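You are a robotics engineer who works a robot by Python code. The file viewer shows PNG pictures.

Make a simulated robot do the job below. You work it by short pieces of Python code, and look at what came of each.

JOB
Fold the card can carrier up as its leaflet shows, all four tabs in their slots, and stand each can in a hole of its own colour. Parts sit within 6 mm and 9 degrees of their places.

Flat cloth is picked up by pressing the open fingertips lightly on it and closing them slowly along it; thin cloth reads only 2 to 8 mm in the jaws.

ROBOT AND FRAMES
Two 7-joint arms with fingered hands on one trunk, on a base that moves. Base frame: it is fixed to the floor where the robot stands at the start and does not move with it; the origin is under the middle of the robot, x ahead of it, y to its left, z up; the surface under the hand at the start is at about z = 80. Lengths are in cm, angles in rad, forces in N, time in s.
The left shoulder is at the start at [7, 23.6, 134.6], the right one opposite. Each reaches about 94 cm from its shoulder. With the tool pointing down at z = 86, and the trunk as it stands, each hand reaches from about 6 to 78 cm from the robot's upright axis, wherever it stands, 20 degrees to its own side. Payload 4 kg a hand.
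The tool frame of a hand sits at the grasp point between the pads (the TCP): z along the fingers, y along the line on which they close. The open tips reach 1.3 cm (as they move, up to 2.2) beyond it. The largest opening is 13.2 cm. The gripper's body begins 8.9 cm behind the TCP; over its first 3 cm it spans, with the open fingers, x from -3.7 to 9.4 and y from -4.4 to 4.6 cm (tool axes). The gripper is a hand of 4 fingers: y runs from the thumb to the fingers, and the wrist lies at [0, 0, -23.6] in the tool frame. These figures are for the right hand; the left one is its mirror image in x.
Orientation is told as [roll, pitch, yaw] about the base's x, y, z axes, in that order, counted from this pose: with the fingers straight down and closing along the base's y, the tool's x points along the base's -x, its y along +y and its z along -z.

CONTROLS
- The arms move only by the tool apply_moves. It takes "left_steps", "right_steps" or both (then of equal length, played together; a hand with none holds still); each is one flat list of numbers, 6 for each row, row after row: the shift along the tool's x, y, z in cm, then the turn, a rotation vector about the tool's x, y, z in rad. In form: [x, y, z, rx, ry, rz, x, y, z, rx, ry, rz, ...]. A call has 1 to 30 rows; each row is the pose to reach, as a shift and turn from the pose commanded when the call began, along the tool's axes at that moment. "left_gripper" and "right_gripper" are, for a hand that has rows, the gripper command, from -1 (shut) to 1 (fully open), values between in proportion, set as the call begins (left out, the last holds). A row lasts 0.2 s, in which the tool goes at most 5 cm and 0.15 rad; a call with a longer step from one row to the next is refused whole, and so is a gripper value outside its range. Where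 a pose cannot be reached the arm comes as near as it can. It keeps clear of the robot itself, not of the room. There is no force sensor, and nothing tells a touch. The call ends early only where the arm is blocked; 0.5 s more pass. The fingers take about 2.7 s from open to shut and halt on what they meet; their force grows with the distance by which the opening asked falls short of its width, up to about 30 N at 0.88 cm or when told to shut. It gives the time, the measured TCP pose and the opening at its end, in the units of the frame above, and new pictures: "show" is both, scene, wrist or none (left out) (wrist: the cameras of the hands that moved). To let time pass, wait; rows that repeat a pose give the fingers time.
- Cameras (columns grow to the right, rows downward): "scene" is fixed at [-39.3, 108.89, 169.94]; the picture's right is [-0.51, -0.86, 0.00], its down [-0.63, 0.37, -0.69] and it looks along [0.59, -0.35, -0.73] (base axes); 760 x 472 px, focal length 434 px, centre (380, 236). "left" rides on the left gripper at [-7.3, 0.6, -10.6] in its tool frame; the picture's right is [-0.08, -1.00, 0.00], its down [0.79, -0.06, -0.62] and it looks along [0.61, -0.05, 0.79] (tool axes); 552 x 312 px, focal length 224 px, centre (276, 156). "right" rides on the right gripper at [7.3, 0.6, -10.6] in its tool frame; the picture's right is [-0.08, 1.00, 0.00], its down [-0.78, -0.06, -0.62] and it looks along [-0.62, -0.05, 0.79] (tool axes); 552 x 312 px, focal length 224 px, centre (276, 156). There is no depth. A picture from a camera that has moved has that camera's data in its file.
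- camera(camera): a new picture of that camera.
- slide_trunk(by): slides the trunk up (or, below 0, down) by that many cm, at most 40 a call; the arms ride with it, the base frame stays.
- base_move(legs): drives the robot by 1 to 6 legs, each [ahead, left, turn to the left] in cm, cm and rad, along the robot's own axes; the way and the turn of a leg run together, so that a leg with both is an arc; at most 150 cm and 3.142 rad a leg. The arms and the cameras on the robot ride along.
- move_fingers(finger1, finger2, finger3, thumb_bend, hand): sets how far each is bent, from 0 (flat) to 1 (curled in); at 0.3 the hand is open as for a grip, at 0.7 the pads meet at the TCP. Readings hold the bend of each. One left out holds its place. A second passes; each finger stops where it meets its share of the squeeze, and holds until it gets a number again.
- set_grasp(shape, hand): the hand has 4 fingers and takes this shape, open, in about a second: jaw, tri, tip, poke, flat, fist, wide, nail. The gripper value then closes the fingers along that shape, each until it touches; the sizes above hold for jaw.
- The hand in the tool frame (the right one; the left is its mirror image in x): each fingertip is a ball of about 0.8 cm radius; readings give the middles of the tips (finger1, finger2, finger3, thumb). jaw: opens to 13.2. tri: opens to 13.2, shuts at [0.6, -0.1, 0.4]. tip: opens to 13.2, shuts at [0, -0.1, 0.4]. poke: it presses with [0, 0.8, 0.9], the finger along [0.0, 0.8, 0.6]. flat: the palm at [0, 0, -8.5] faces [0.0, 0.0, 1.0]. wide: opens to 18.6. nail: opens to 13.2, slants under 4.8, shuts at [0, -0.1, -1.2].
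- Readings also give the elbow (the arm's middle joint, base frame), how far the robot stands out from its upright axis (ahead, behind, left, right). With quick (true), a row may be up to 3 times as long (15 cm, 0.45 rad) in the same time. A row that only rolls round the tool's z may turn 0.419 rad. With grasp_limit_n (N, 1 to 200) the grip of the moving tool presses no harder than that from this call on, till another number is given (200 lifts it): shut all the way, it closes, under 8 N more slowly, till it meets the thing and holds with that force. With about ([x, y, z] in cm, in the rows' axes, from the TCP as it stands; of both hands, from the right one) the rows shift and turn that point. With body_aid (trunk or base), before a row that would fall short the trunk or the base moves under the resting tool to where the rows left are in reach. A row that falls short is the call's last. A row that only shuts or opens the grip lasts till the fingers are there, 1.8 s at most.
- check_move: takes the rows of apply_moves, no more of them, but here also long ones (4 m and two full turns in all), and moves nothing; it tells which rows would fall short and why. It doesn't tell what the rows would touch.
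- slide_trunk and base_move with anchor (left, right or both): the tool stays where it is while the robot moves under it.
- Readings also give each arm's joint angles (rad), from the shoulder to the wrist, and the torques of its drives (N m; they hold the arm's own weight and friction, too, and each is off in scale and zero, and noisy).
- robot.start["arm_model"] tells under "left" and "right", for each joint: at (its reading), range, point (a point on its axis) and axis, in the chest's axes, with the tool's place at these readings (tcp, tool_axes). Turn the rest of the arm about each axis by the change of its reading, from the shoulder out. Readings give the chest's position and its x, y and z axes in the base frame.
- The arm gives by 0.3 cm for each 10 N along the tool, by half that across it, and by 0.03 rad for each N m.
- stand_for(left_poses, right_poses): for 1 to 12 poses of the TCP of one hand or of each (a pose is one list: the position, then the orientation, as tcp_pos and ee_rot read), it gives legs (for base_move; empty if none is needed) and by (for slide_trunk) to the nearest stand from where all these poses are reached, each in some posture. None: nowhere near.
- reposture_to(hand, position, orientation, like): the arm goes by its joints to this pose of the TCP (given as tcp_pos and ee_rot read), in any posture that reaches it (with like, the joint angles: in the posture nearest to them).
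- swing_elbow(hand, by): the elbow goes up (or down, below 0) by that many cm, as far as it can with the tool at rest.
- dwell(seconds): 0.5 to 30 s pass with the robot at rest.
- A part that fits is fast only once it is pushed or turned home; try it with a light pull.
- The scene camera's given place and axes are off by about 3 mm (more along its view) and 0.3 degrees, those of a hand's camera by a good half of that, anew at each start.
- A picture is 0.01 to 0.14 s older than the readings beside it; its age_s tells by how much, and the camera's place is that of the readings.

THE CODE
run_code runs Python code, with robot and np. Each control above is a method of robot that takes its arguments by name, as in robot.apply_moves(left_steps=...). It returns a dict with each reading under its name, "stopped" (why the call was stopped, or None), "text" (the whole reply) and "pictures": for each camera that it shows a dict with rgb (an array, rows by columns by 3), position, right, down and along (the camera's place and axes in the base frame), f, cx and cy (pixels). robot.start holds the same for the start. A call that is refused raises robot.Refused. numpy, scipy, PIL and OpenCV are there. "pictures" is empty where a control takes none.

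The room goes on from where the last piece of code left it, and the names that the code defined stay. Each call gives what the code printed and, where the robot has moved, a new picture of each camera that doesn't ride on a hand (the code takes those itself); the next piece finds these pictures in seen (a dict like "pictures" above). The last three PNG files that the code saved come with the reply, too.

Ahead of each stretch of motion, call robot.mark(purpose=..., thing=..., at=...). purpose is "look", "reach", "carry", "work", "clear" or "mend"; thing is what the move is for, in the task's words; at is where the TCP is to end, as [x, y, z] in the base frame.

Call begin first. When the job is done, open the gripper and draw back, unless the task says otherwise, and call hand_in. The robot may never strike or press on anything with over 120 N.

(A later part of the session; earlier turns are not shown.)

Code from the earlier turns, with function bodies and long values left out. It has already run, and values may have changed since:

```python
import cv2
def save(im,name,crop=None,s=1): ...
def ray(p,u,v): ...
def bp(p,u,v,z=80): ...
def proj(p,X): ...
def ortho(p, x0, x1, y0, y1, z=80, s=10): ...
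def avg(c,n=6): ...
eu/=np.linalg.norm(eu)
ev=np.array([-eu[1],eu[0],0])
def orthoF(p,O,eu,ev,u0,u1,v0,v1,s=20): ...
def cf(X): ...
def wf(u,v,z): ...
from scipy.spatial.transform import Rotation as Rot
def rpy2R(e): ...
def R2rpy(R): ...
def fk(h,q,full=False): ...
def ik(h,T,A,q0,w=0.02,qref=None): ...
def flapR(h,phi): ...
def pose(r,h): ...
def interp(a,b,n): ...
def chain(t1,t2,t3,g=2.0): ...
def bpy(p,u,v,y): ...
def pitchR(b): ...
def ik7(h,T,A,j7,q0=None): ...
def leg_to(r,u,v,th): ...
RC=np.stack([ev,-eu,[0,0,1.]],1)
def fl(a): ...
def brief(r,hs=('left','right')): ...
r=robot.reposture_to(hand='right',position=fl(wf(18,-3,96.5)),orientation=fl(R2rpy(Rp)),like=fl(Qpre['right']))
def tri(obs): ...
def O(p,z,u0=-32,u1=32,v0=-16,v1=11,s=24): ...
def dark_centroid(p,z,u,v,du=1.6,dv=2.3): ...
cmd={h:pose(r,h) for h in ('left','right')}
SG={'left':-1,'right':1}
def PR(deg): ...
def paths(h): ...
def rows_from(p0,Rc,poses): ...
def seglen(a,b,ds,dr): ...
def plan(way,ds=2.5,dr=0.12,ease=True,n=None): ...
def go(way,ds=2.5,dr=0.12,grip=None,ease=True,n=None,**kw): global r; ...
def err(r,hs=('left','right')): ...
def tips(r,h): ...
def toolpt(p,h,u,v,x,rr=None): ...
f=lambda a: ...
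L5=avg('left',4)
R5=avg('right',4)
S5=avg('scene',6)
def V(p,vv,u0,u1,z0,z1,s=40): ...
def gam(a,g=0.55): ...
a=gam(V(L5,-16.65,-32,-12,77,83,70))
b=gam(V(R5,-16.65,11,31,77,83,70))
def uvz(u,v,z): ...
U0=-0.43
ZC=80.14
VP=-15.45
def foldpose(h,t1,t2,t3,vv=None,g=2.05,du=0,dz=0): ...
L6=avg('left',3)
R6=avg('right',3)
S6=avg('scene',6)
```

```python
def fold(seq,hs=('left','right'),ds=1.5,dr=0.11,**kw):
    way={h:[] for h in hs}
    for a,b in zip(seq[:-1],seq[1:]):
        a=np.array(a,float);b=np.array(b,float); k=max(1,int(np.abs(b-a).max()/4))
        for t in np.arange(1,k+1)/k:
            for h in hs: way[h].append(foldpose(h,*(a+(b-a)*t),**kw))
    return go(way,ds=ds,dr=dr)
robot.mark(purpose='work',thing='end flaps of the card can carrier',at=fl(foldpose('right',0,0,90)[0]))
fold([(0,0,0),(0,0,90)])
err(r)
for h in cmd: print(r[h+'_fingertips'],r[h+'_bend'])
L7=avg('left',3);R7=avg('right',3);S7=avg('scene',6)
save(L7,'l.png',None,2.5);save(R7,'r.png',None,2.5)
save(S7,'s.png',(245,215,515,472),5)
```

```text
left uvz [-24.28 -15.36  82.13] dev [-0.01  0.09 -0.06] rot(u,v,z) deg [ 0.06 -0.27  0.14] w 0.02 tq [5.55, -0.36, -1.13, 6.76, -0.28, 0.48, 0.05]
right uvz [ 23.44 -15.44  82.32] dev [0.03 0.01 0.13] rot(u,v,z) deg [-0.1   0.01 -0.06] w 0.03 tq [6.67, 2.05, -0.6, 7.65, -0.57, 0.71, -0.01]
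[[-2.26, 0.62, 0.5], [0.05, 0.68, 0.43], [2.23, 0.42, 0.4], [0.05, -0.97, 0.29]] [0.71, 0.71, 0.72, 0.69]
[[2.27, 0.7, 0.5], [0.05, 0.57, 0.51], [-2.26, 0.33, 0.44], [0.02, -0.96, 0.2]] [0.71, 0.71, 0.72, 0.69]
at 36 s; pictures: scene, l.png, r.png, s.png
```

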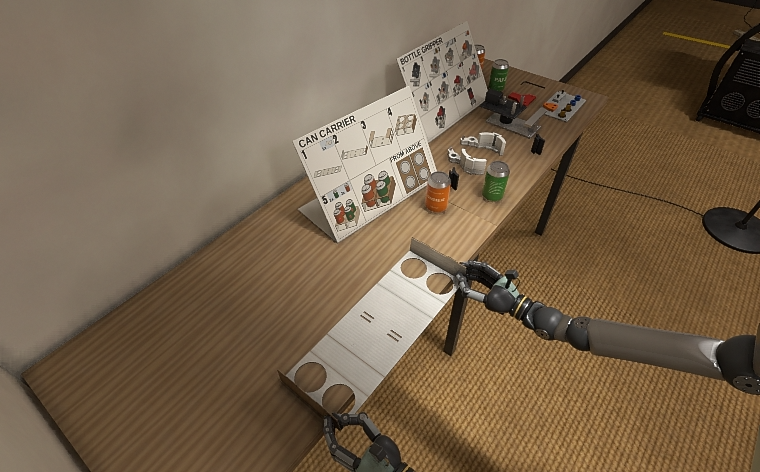

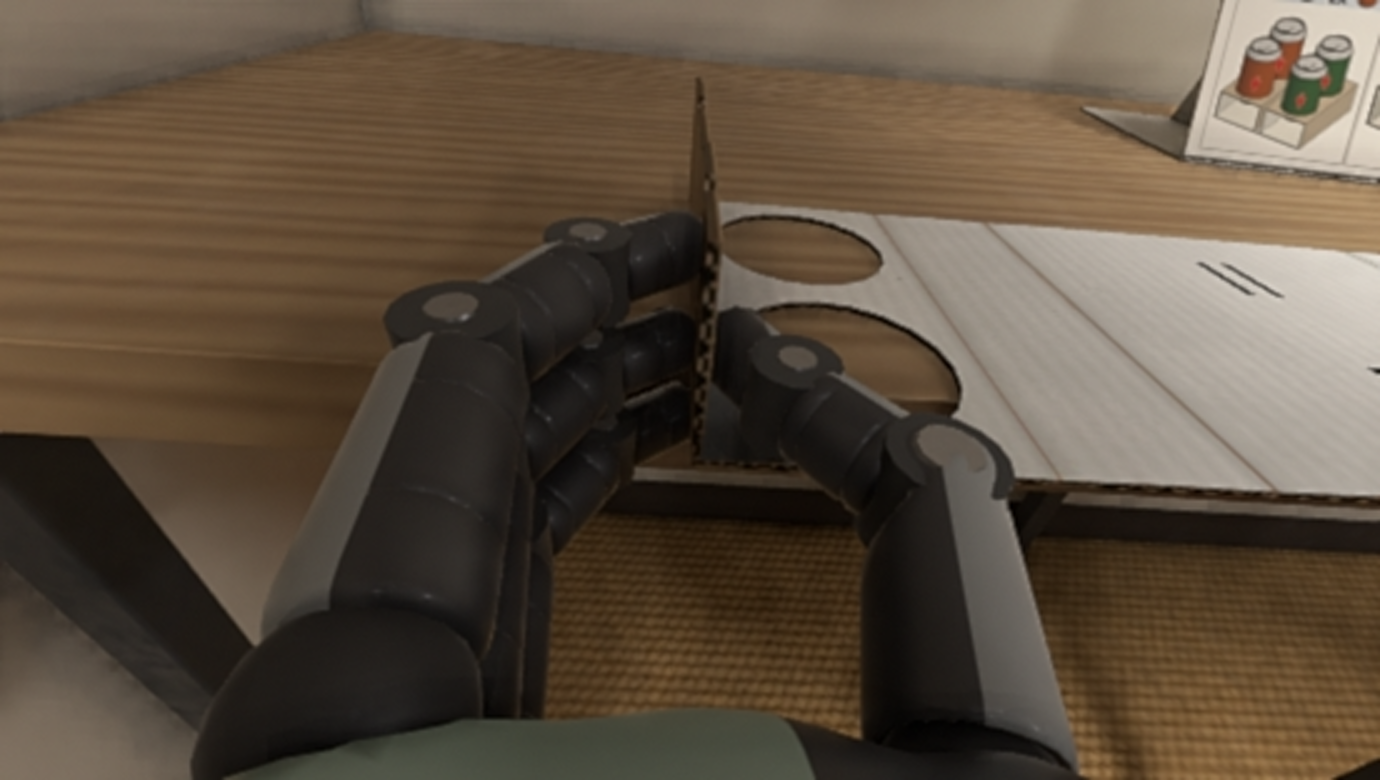

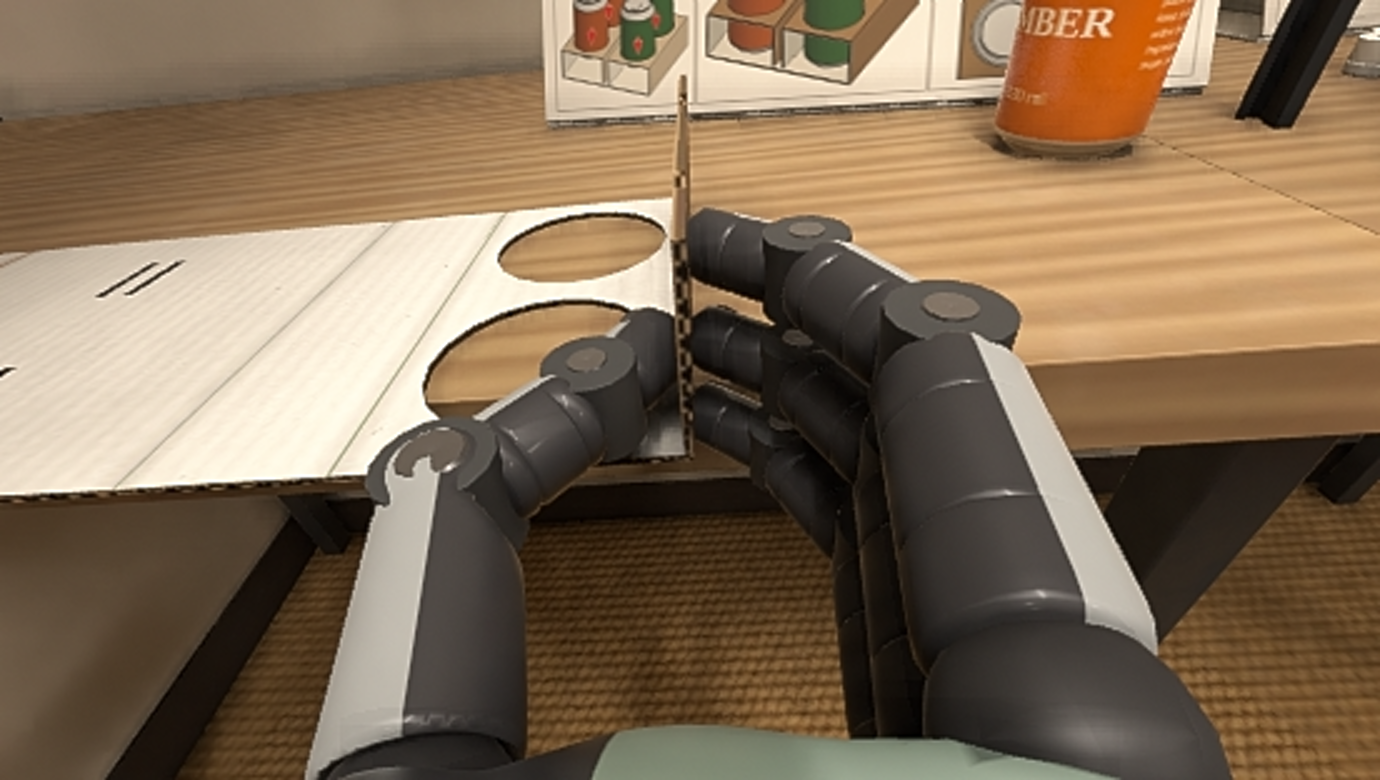

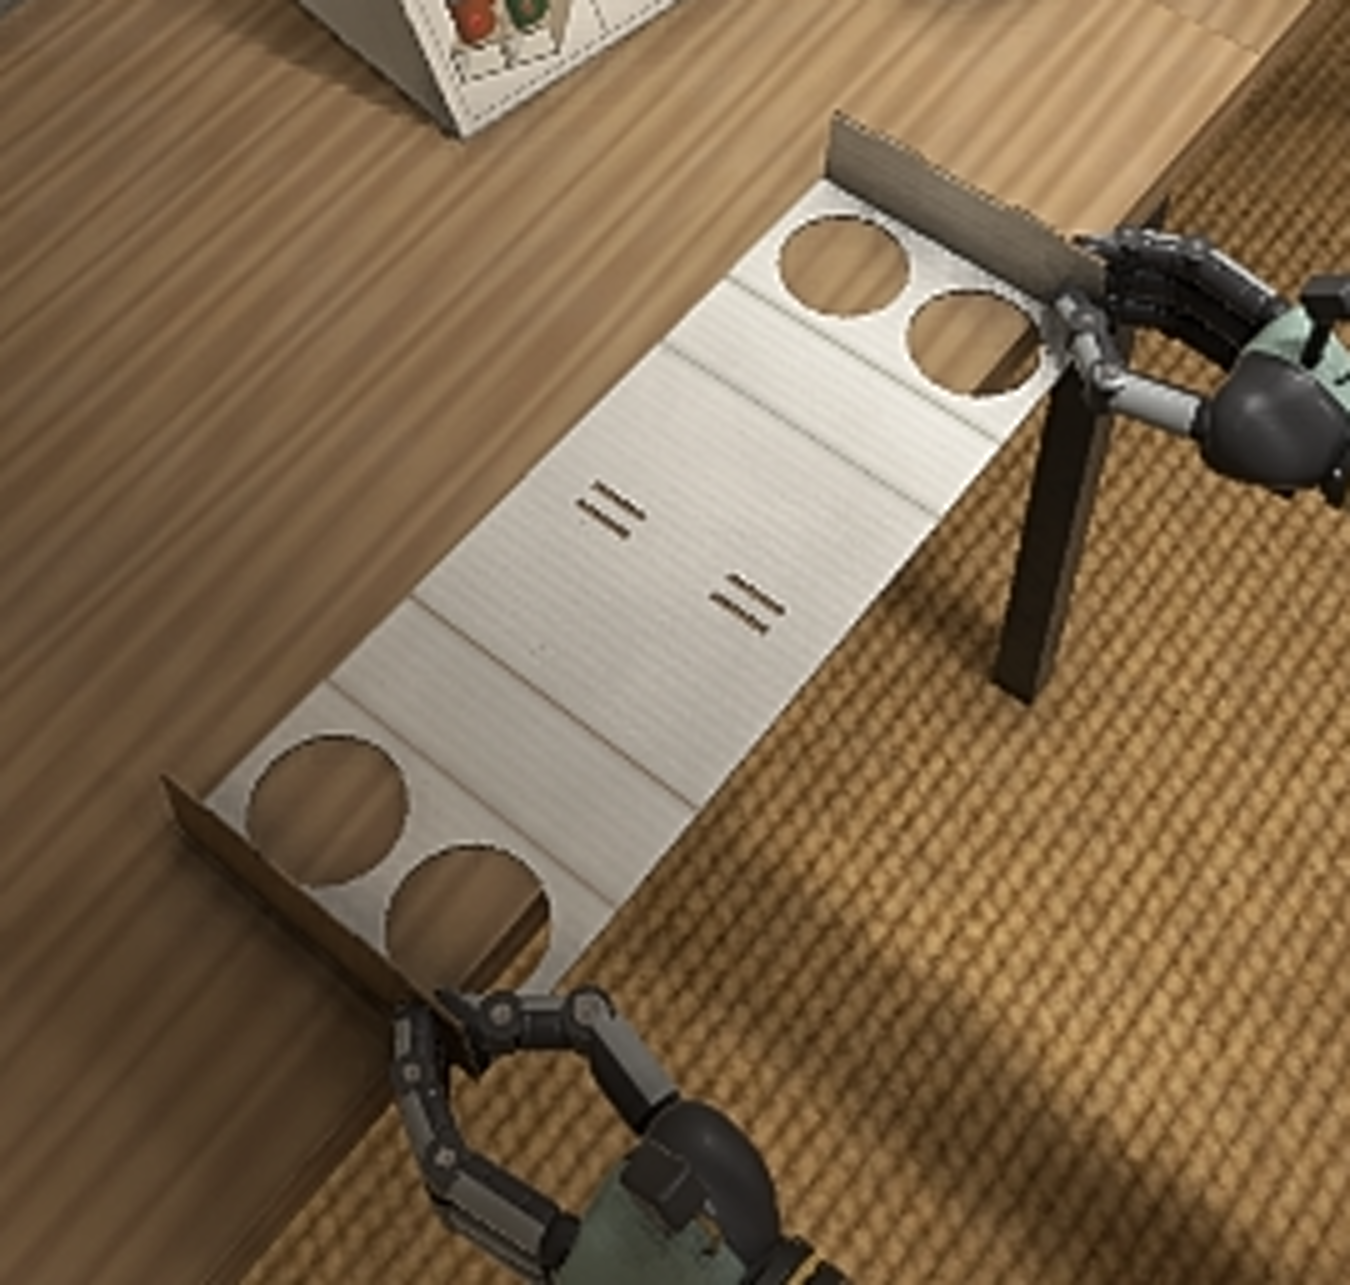

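```python
fold([(0,0,90),(0,0,110)])
err(r)
L8=avg('left',3)
r=robot.move_fingers(finger1=0.57,finger2=0.57,finger3=0.57,hand='left')
err(r); print(r['left_fingertips'],r['left_bend'])
L9=avg('left',3);S9=avg('scene',4)
save(L8,'l0.png',None,2.5);save(L9,'l.png',None,2.5)
save(S9,'s.png',(245,215,515,472),5)
```

```text
left uvz [-23.57 -15.4   82.14] dev [-0.01  0.05  0.04] rot(u,v,z) deg [-0.04 -0.02  0.26] w 0.02 tq [5.56, 0.17, -0.16, 6.95, 0.19, 0.38, 0.0]
right uvz [ 22.71 -15.62  82.17] dev [ 0.01 -0.17  0.07] rot(u,v,z) deg [-0.11 -0.04  0.04] w 0.02 tq [5.79, 2.75, 0.61, 6.52, 0.13, 0.69, 0.02]
left uvz [-23.52 -15.43  81.93] dev [ 0.04  0.02 -0.17] rot(u,v,z) deg [-0.21 -0.19  0.23] w 2.32 tq [6.14, -0.3, 0.22, 7.93, 0.3, 0.79, 0.06]
right uvz [ 22.69 -15.64  82.15] dev [-0.01 -0.19  0.05] rot(u,v,z) deg [-0.04  0.02 -0.12] w 0.02 tq [5.92, 2.64, 1.07, 6.67, 0.11, 0.65, 0.09]
[[-2.35, 2.22, 0.49], [0.04, 2.1, 0.53], [2.27, 2.03, 0.62], [0.05, -0.97, 0.29]] [0.62, 0.63, 0.62, 0.7]
at 38 s; pictures: scene, l0.png, l.png, s.png
```

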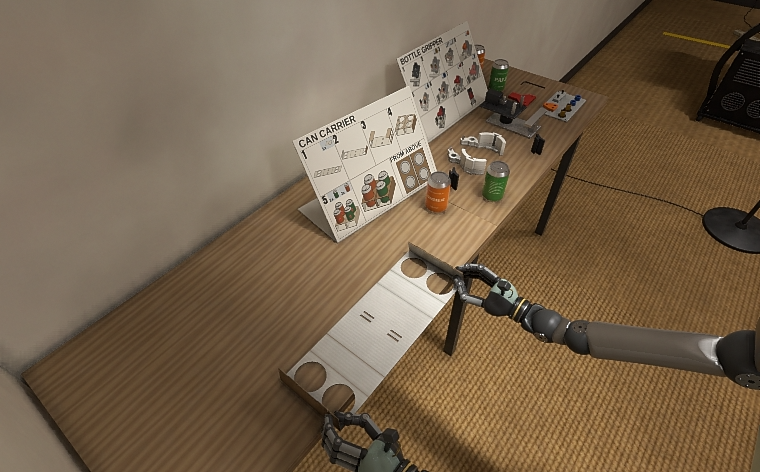

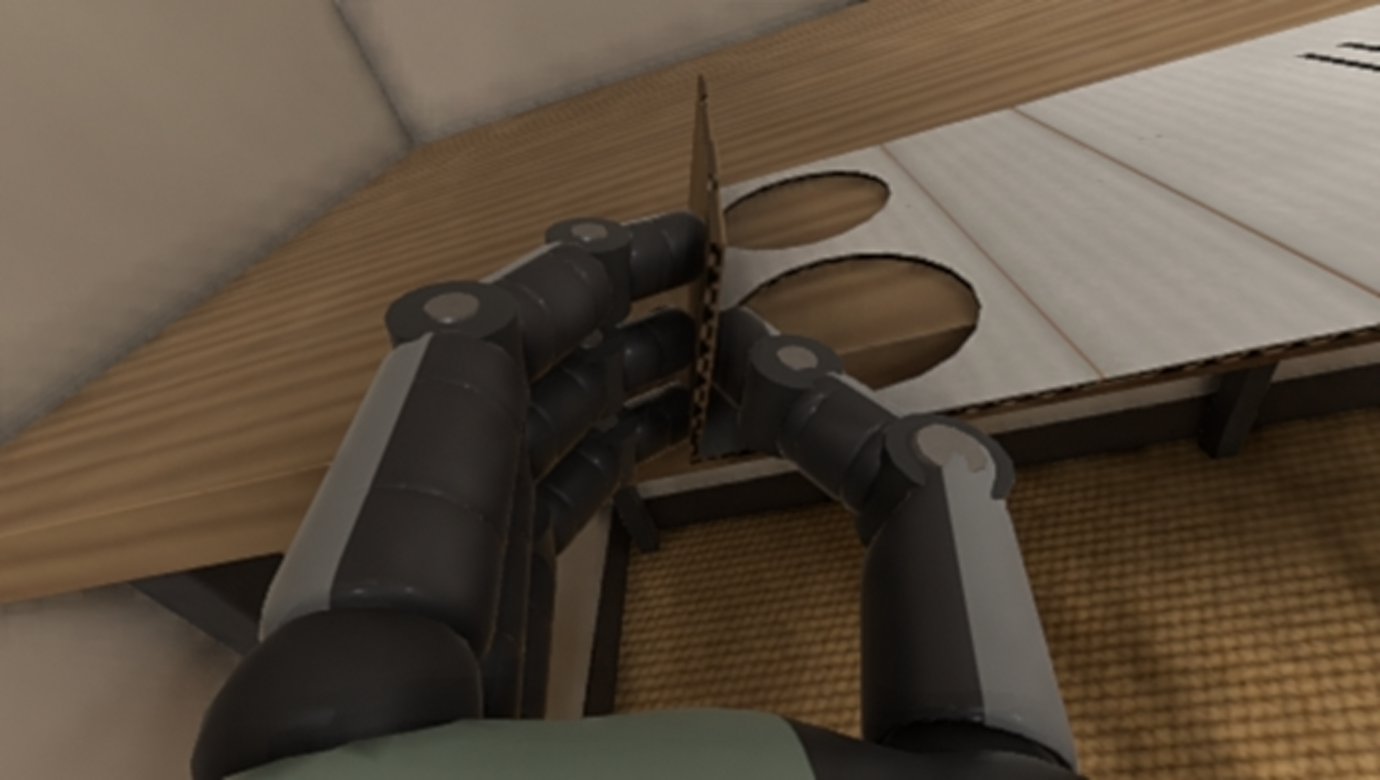

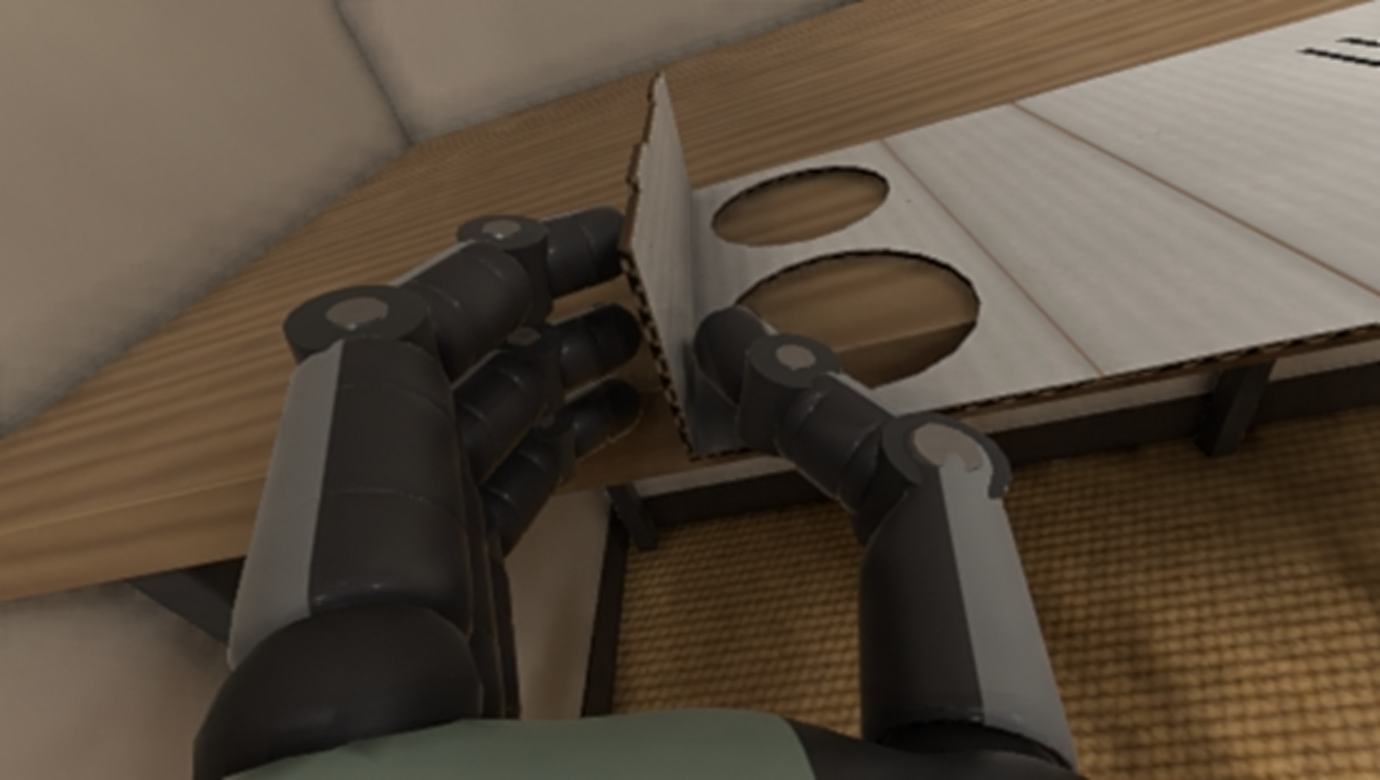

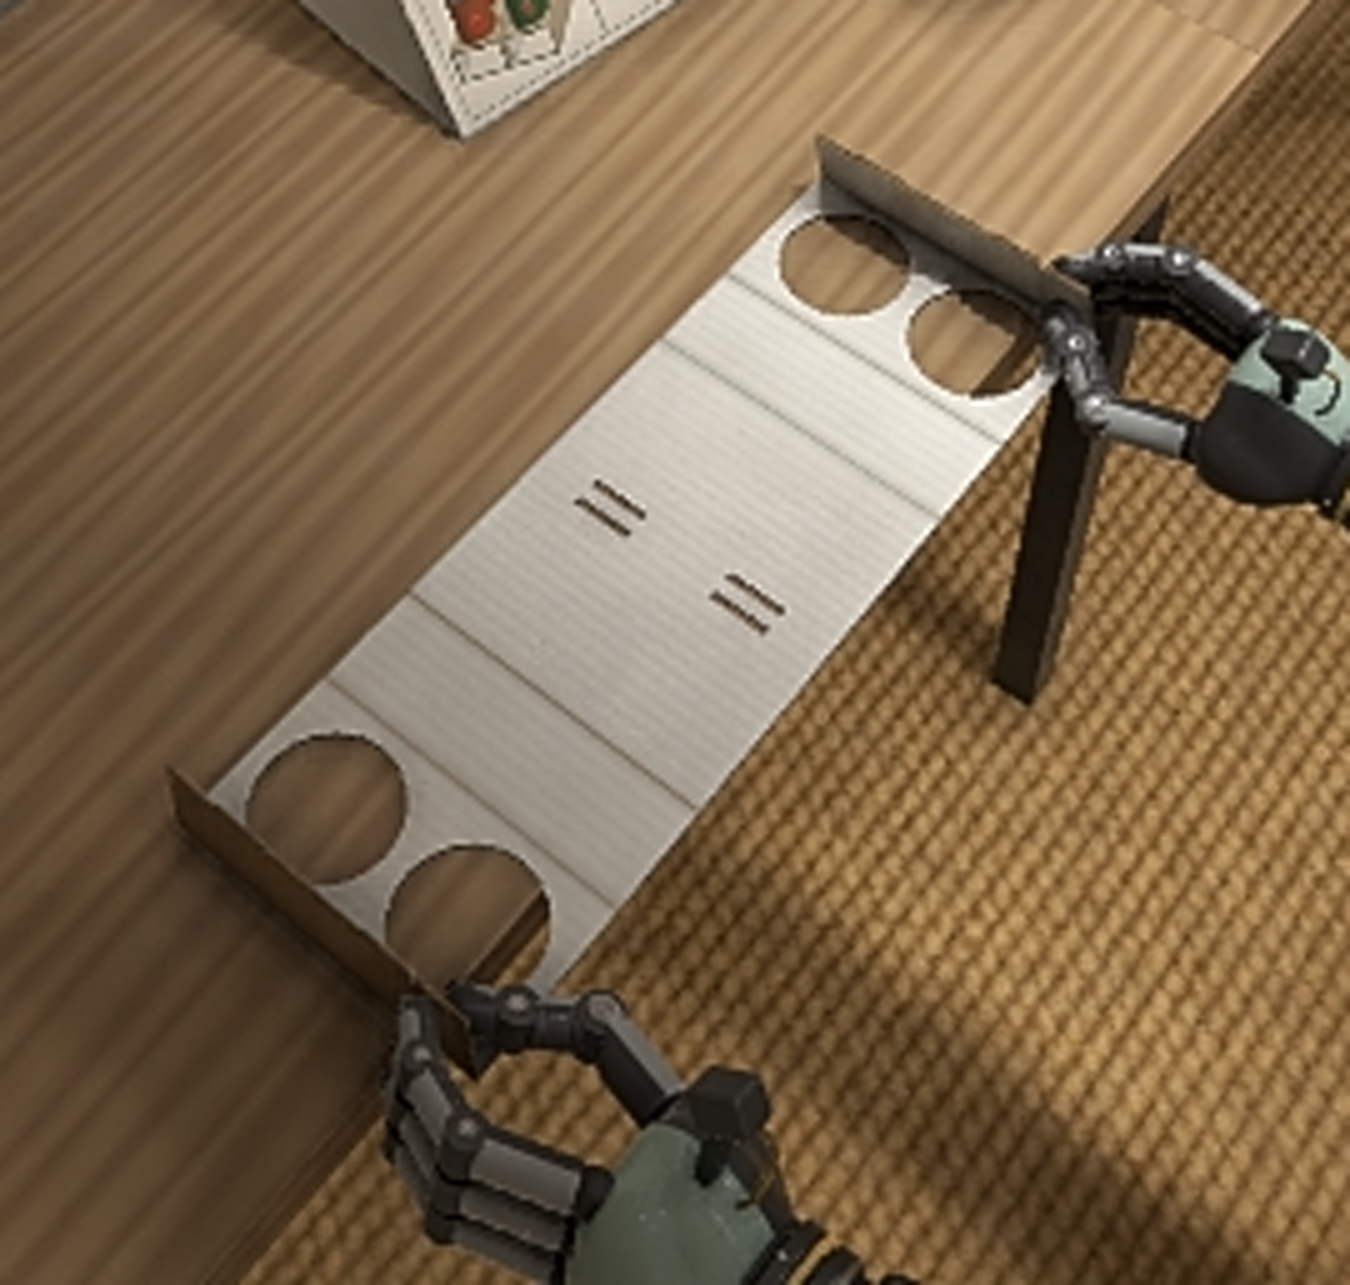

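```python
rr=robot.camera(camera='left'); print({k:rr[k] for k in rr if 'left' in k})
L9=avg('left',6)
a=gam(V(L8,-16.55,-29,-17,78,88,60),0.6); b=gam(V(L9,-16.55,-29,-17,78,88,60),0.6)
save(np.hstack([a,b]),'o.png')
save(gam(L9['rgb'],0.6),'l.png',(200,60,330,200),8)
```

```text
{}
at 38 s; pictures: o.png, l.png
```

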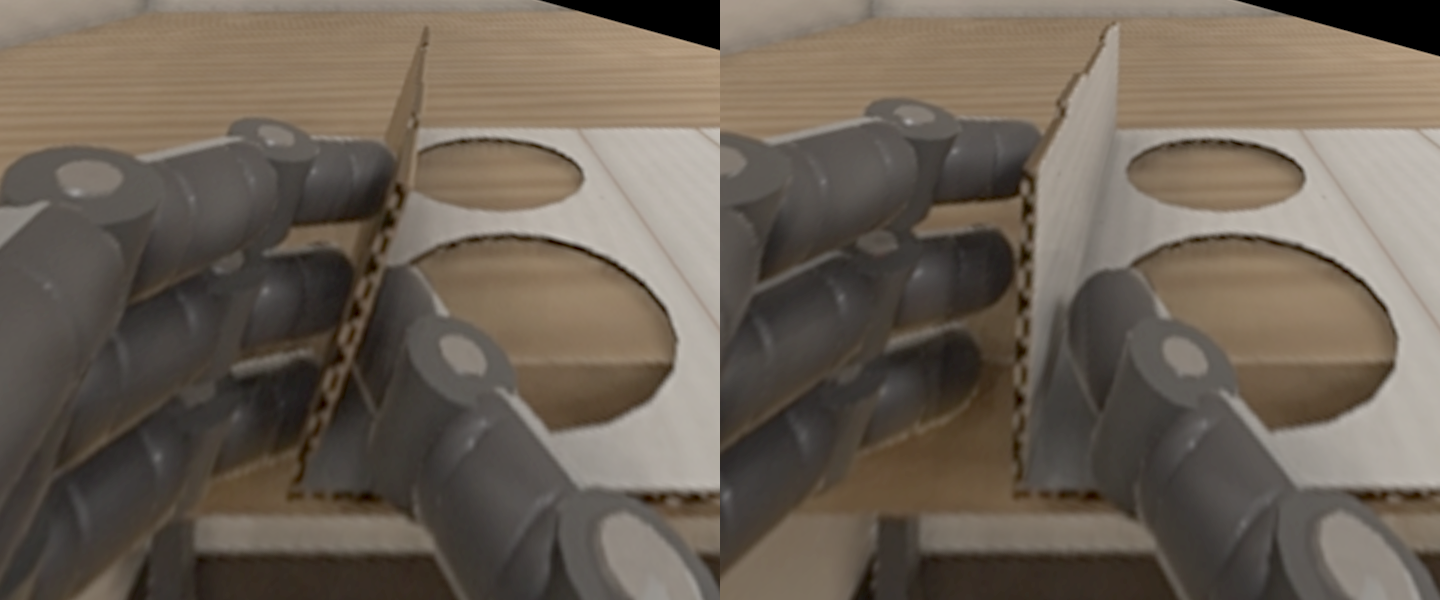

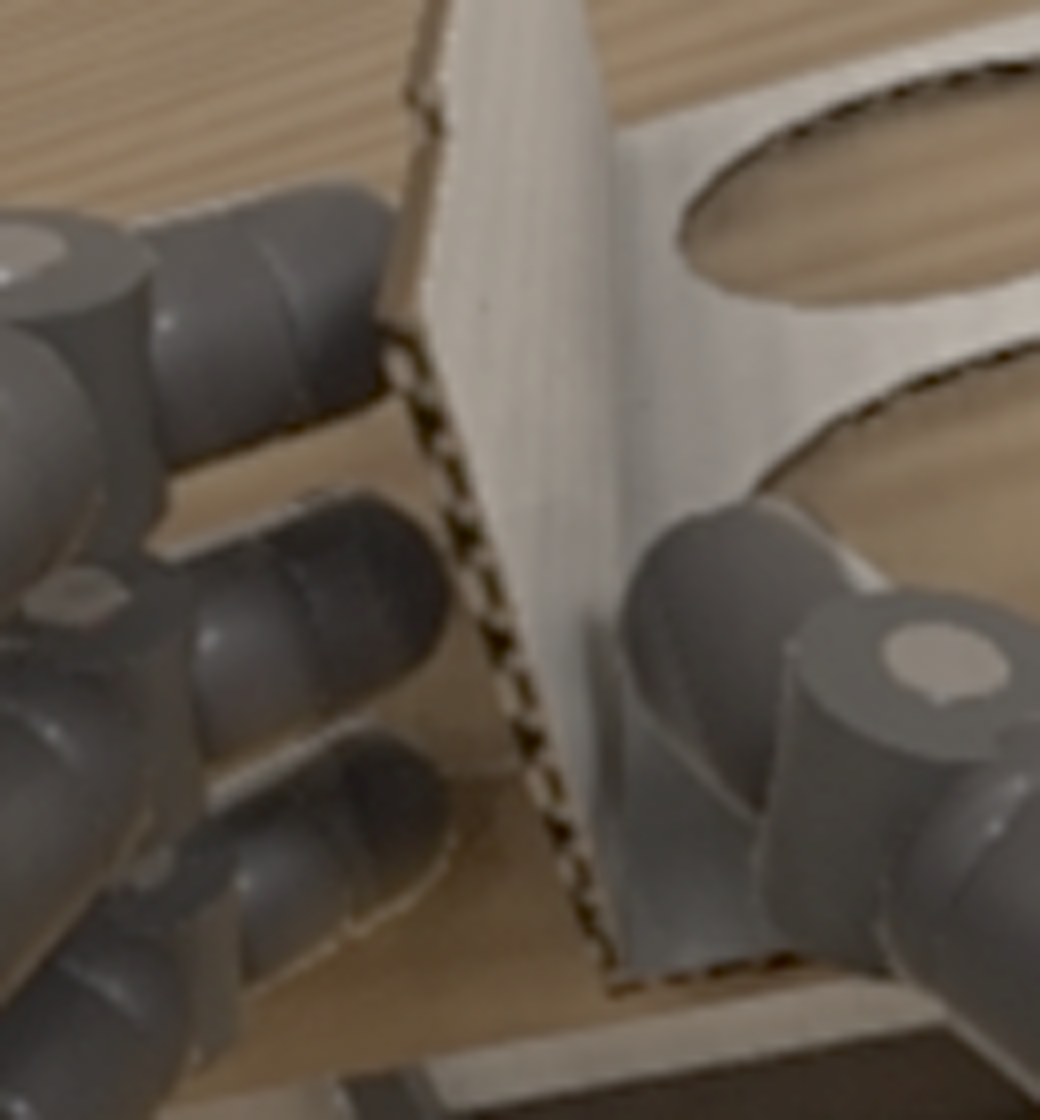

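```python
r=robot.move_fingers(finger1=0.42,finger2=0.42,finger3=0.42,hand='left')
print(r['left_fingertips'],r['left_bend'],r['left_grip_width'])
L9=avg('left',4)
b=gam(V(L9,-16.55,-31,-17,78,88,60),0.6)
save(b,'o.png'); save(L9,'l.png',None,2.5)
```

```text
[[-2.3, 5.28, 0.45], [0.01, 5.28, 0.45], [2.23, 5.1, 0.65], [0.05, -0.97, 0.29]] [0.43, 0.42, 0.44, 0.7] 5.07
at 40 s; pictures: scene, o.png, l.png
```

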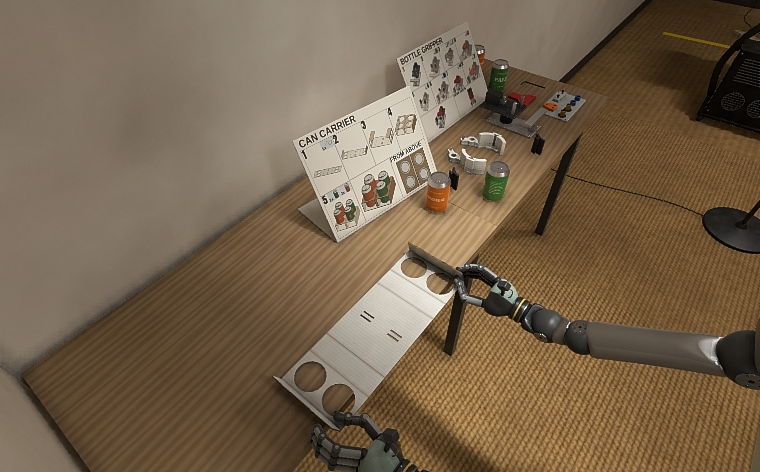

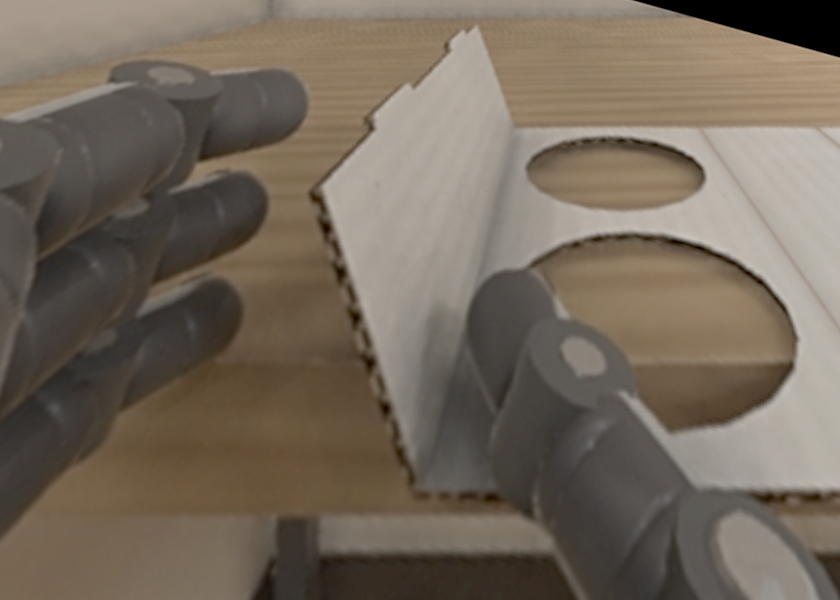

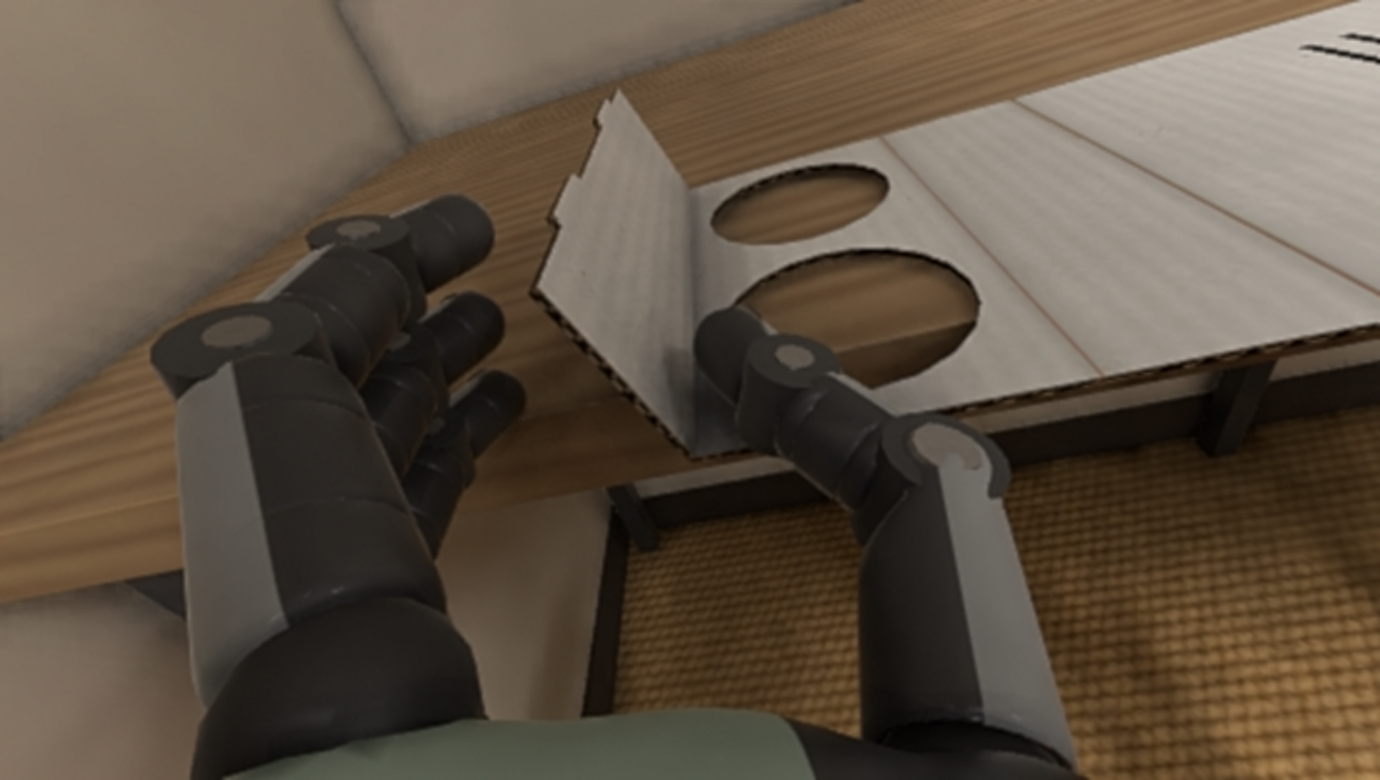

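```python
r=robot.move_fingers(finger1=0.74,finger2=0.74,finger3=0.74,hand='left')
print(r['left_fingertips'],r['left_bend'],r['left_grip_width'])
go({'left':[cmd['left']]},n=1,grip={'left':-1})
print(r['left_fingertips'],r['left_bend'],r['left_grip_width']); err(r)
L9=avg('left',4); R9=avg('right',4)
a=gam(V(L9,-16.55,-29,-17,78,88,60),0.6); b=gam(V(R9,-16.55,16,28,78,88,60),0.8)
save(np.hstack([a,b]),'o.png')
```

```text
[[-2.36, 2.36, 0.36], [-0.04, 1.78, 0.39], [2.32, 1.75, 0.38], [-0.03, -0.77, 0.26]] [0.61, 0.64, 0.65, 0.71] 2.42
[[-2.32, 2.8, 0.6], [-0.03, 1.78, 0.53], [2.33, 1.14, 0.45], [0.02, -0.57, 0.37]] [0.58, 0.64, 0.68, 0.7] 0.76
left uvz [-23.51 -15.43  81.92] dev [ 0.06  0.02 -0.18] rot(u,v,z) deg [-0.13 -0.07  0.33] w 0.76 tq [7.54, -0.7, -0.01, 7.88, 0.33, 1.11, 0.05]
right uvz [ 22.7  -15.59  82.16] dev [ 0.   -0.14  0.06] rot(u,v,z) deg [-0.17 -0.1  -0.09] w 0.02 tq [7.12, 2.86, 0.78, 8.1, 0.1, 0.96, 0.05]
at 42 s; pictures: scene, o.png
```

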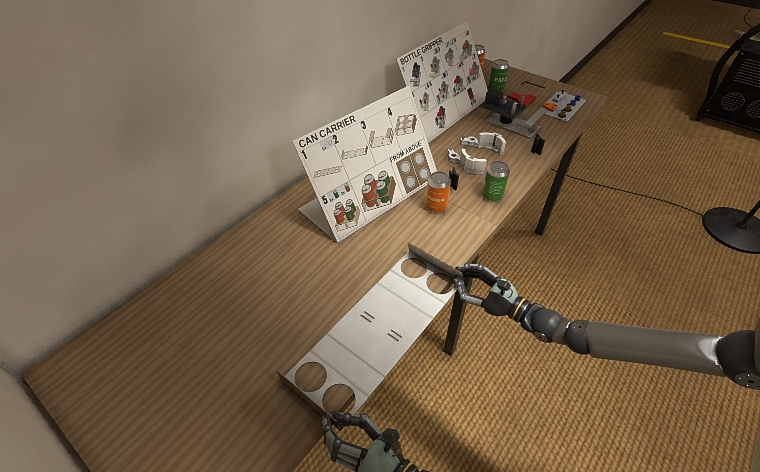

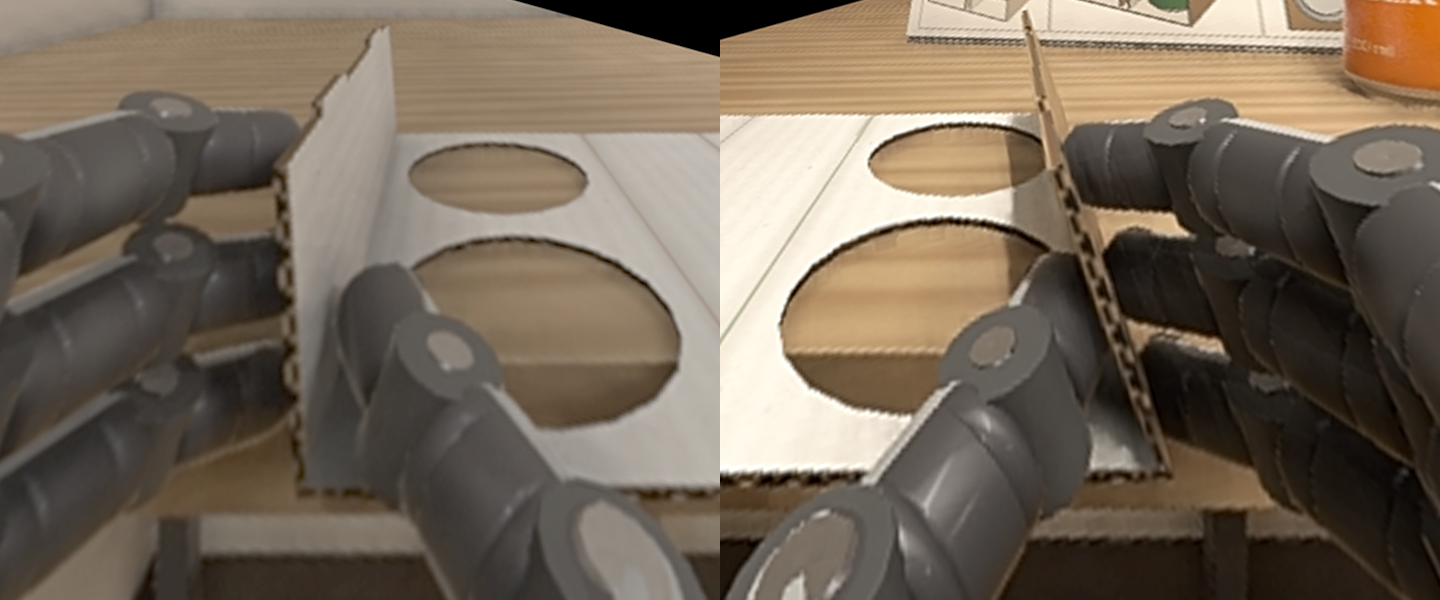

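```python
fold([(0,0,110),(0,0,88)])
for h in cmd: print(r[h+'_fingertips'],r[h+'_bend'],r[h+'_grip_width'])
err(r)
L9=avg('left',4); R9=avg('right',4)
a=gam(V(L9,-16.55,-30,-18,78,88,60),0.6); b=gam(V(R9,-16.55,17,29,78,88,60),0.8)
save(np.hstack([a,b]),'o.png')
```

```text
[[-2.3, 2.21, 0.38], [0.04, 1.49, 0.4], [2.29, 0.48, 0.42], [0.02, -0.19, 0.22]] [0.61, 0.66, 0.71, 0.7] 0.49
[[2.3, 0.46, 0.51], [0.05, 0.57, 0.51], [-2.29, 0.39, 0.45], [0.06, -1.04, 0.35]] [0.71, 0.71, 0.72, 0.69] 0.01
left uvz [-24.38 -15.29  82.02] dev [-0.04  0.16 -0.17] rot(u,v,z) deg [ 0.19 -0.39  0.14] w 0.49 tq [7.27, 0.4, 1.08, 8.02, 0.93, 1.15, 0.01]
right uvz [ 23.44 -15.34  82.36] dev [-0.04  0.11  0.17] rot(u,v,z) deg [-0.39  0.07 -0.35] w 0.01 tq [7.15, 4.16, 2.56, 8.23, 0.77, 1.17, 0.08]
at 43 s; pictures: scene, o.png
```

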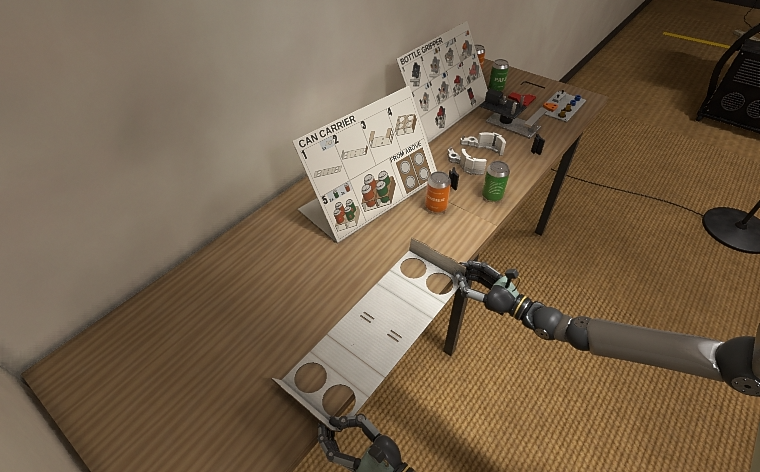

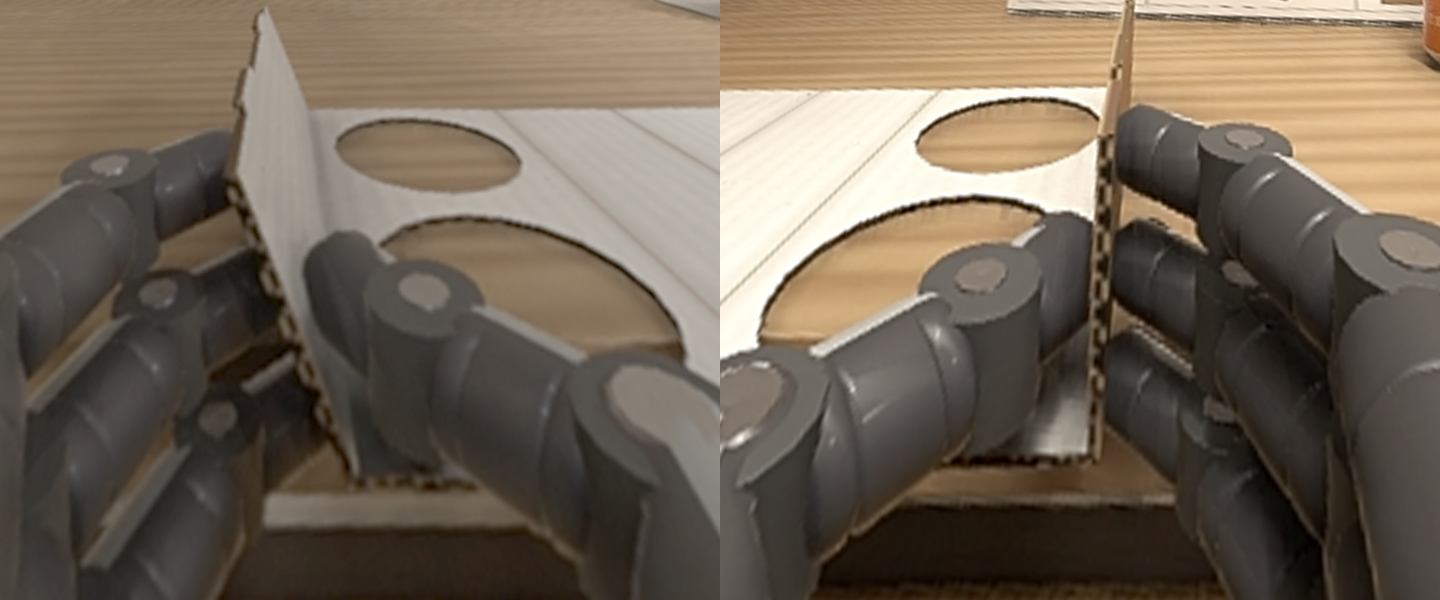

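```python
def fold2(seqs,ds=1.5,dr=0.11,**kw):
    way={h:[] for h in seqs}; m=len(next(iter(seqs.values())))
    for i in range(m-1):
        k=max(1,int(max(np.abs(np.array(s[i+1])-s[i]).max() for s in seqs.values())/4))
        for h,s in seqs.items():
            a=np.array(s[i],float);b=np.array(s[i+1],float)
            way[h]+=[foldpose(h,*(a+(b-a)*t),**kw) for t in np.arange(1,k+1)/k]
    return go(way,ds=ds,dr=dr)
robot.mark(purpose='work',thing='top panels of the card can carrier',at=fl(foldpose('right',0,90,90)[0]))
fold2({'left':[(0,0,88),(0,12,111),(0,90,111)],'right':[(0,0,88),(0,12,90),(0,90,90)]},ds=1.2,dr=0.11)
for h in cmd: print(r[h+'_fingertips'],r[h+'_bend'],r[h+'_grip_width'])
err(r); brief(r)
L9=avg('left',3); R9=avg('right',3); S9=avg('scene',6)
save(L9,'l.png',None,2.5);save(R9,'r.png',None,2.5)
save(S9,'s.png',(265,215,505,455),5)
```

```text
[[-2.34, 2.32, 0.51], [0.04, 1.49, 0.4], [2.29, 0.48, 0.42], [0.02, -0.19, 0.22]] [0.61, 0.66, 0.71, 0.7] 0.37
[[2.37, 0.48, 0.42], [-0.05, 0.56, 0.4], [-2.32, 0.61, 0.58], [-0.01, -0.92, 0.18]] [0.71, 0.71, 0.71, 0.69] 0.1
left uvz [-13.43 -15.19  88.19] dev [-0.04  0.26 -0.14] rot(u,v,z) deg [0.22 0.2  0.27] w 0.37 tq [6.34, -1.82, 0.72, 7.84, 0.23, 0.74, 0.22]
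right uvz [ 12.46 -15.48  89.27] dev [ 0.03 -0.03  0.2 ] rot(u,v,z) deg [-0.1  -0.06 -0.27] w 0.1 tq [6.55, 0.95, 0.86, 8.1, -0.06, 0.8, 0.18]
t 47.3 stopped None
left uvz [-13.43 -15.19  88.19] w 0.37 q [-0.03, 0.169, -0.634, 1.421, 0.651, 0.155, -0.108] tq [6.34, -1.82, 0.72, 7.84, 0.23, 0.74, 0.22] elb [-27.58 -68.55 100.12]
right uvz [ 12.46 -15.48  89.27] w 0.1 q [-0.084, 0.101, -0.532, 1.475, 0.553, 0.164, 0.154] tq [6.55, 0.95, 0.86, 8.1, -0.06, 0.8, 0.18] elb [ 25.34 -70.19 100.01]
at 47 s; pictures: scene, l.png, r.png, s.png
```

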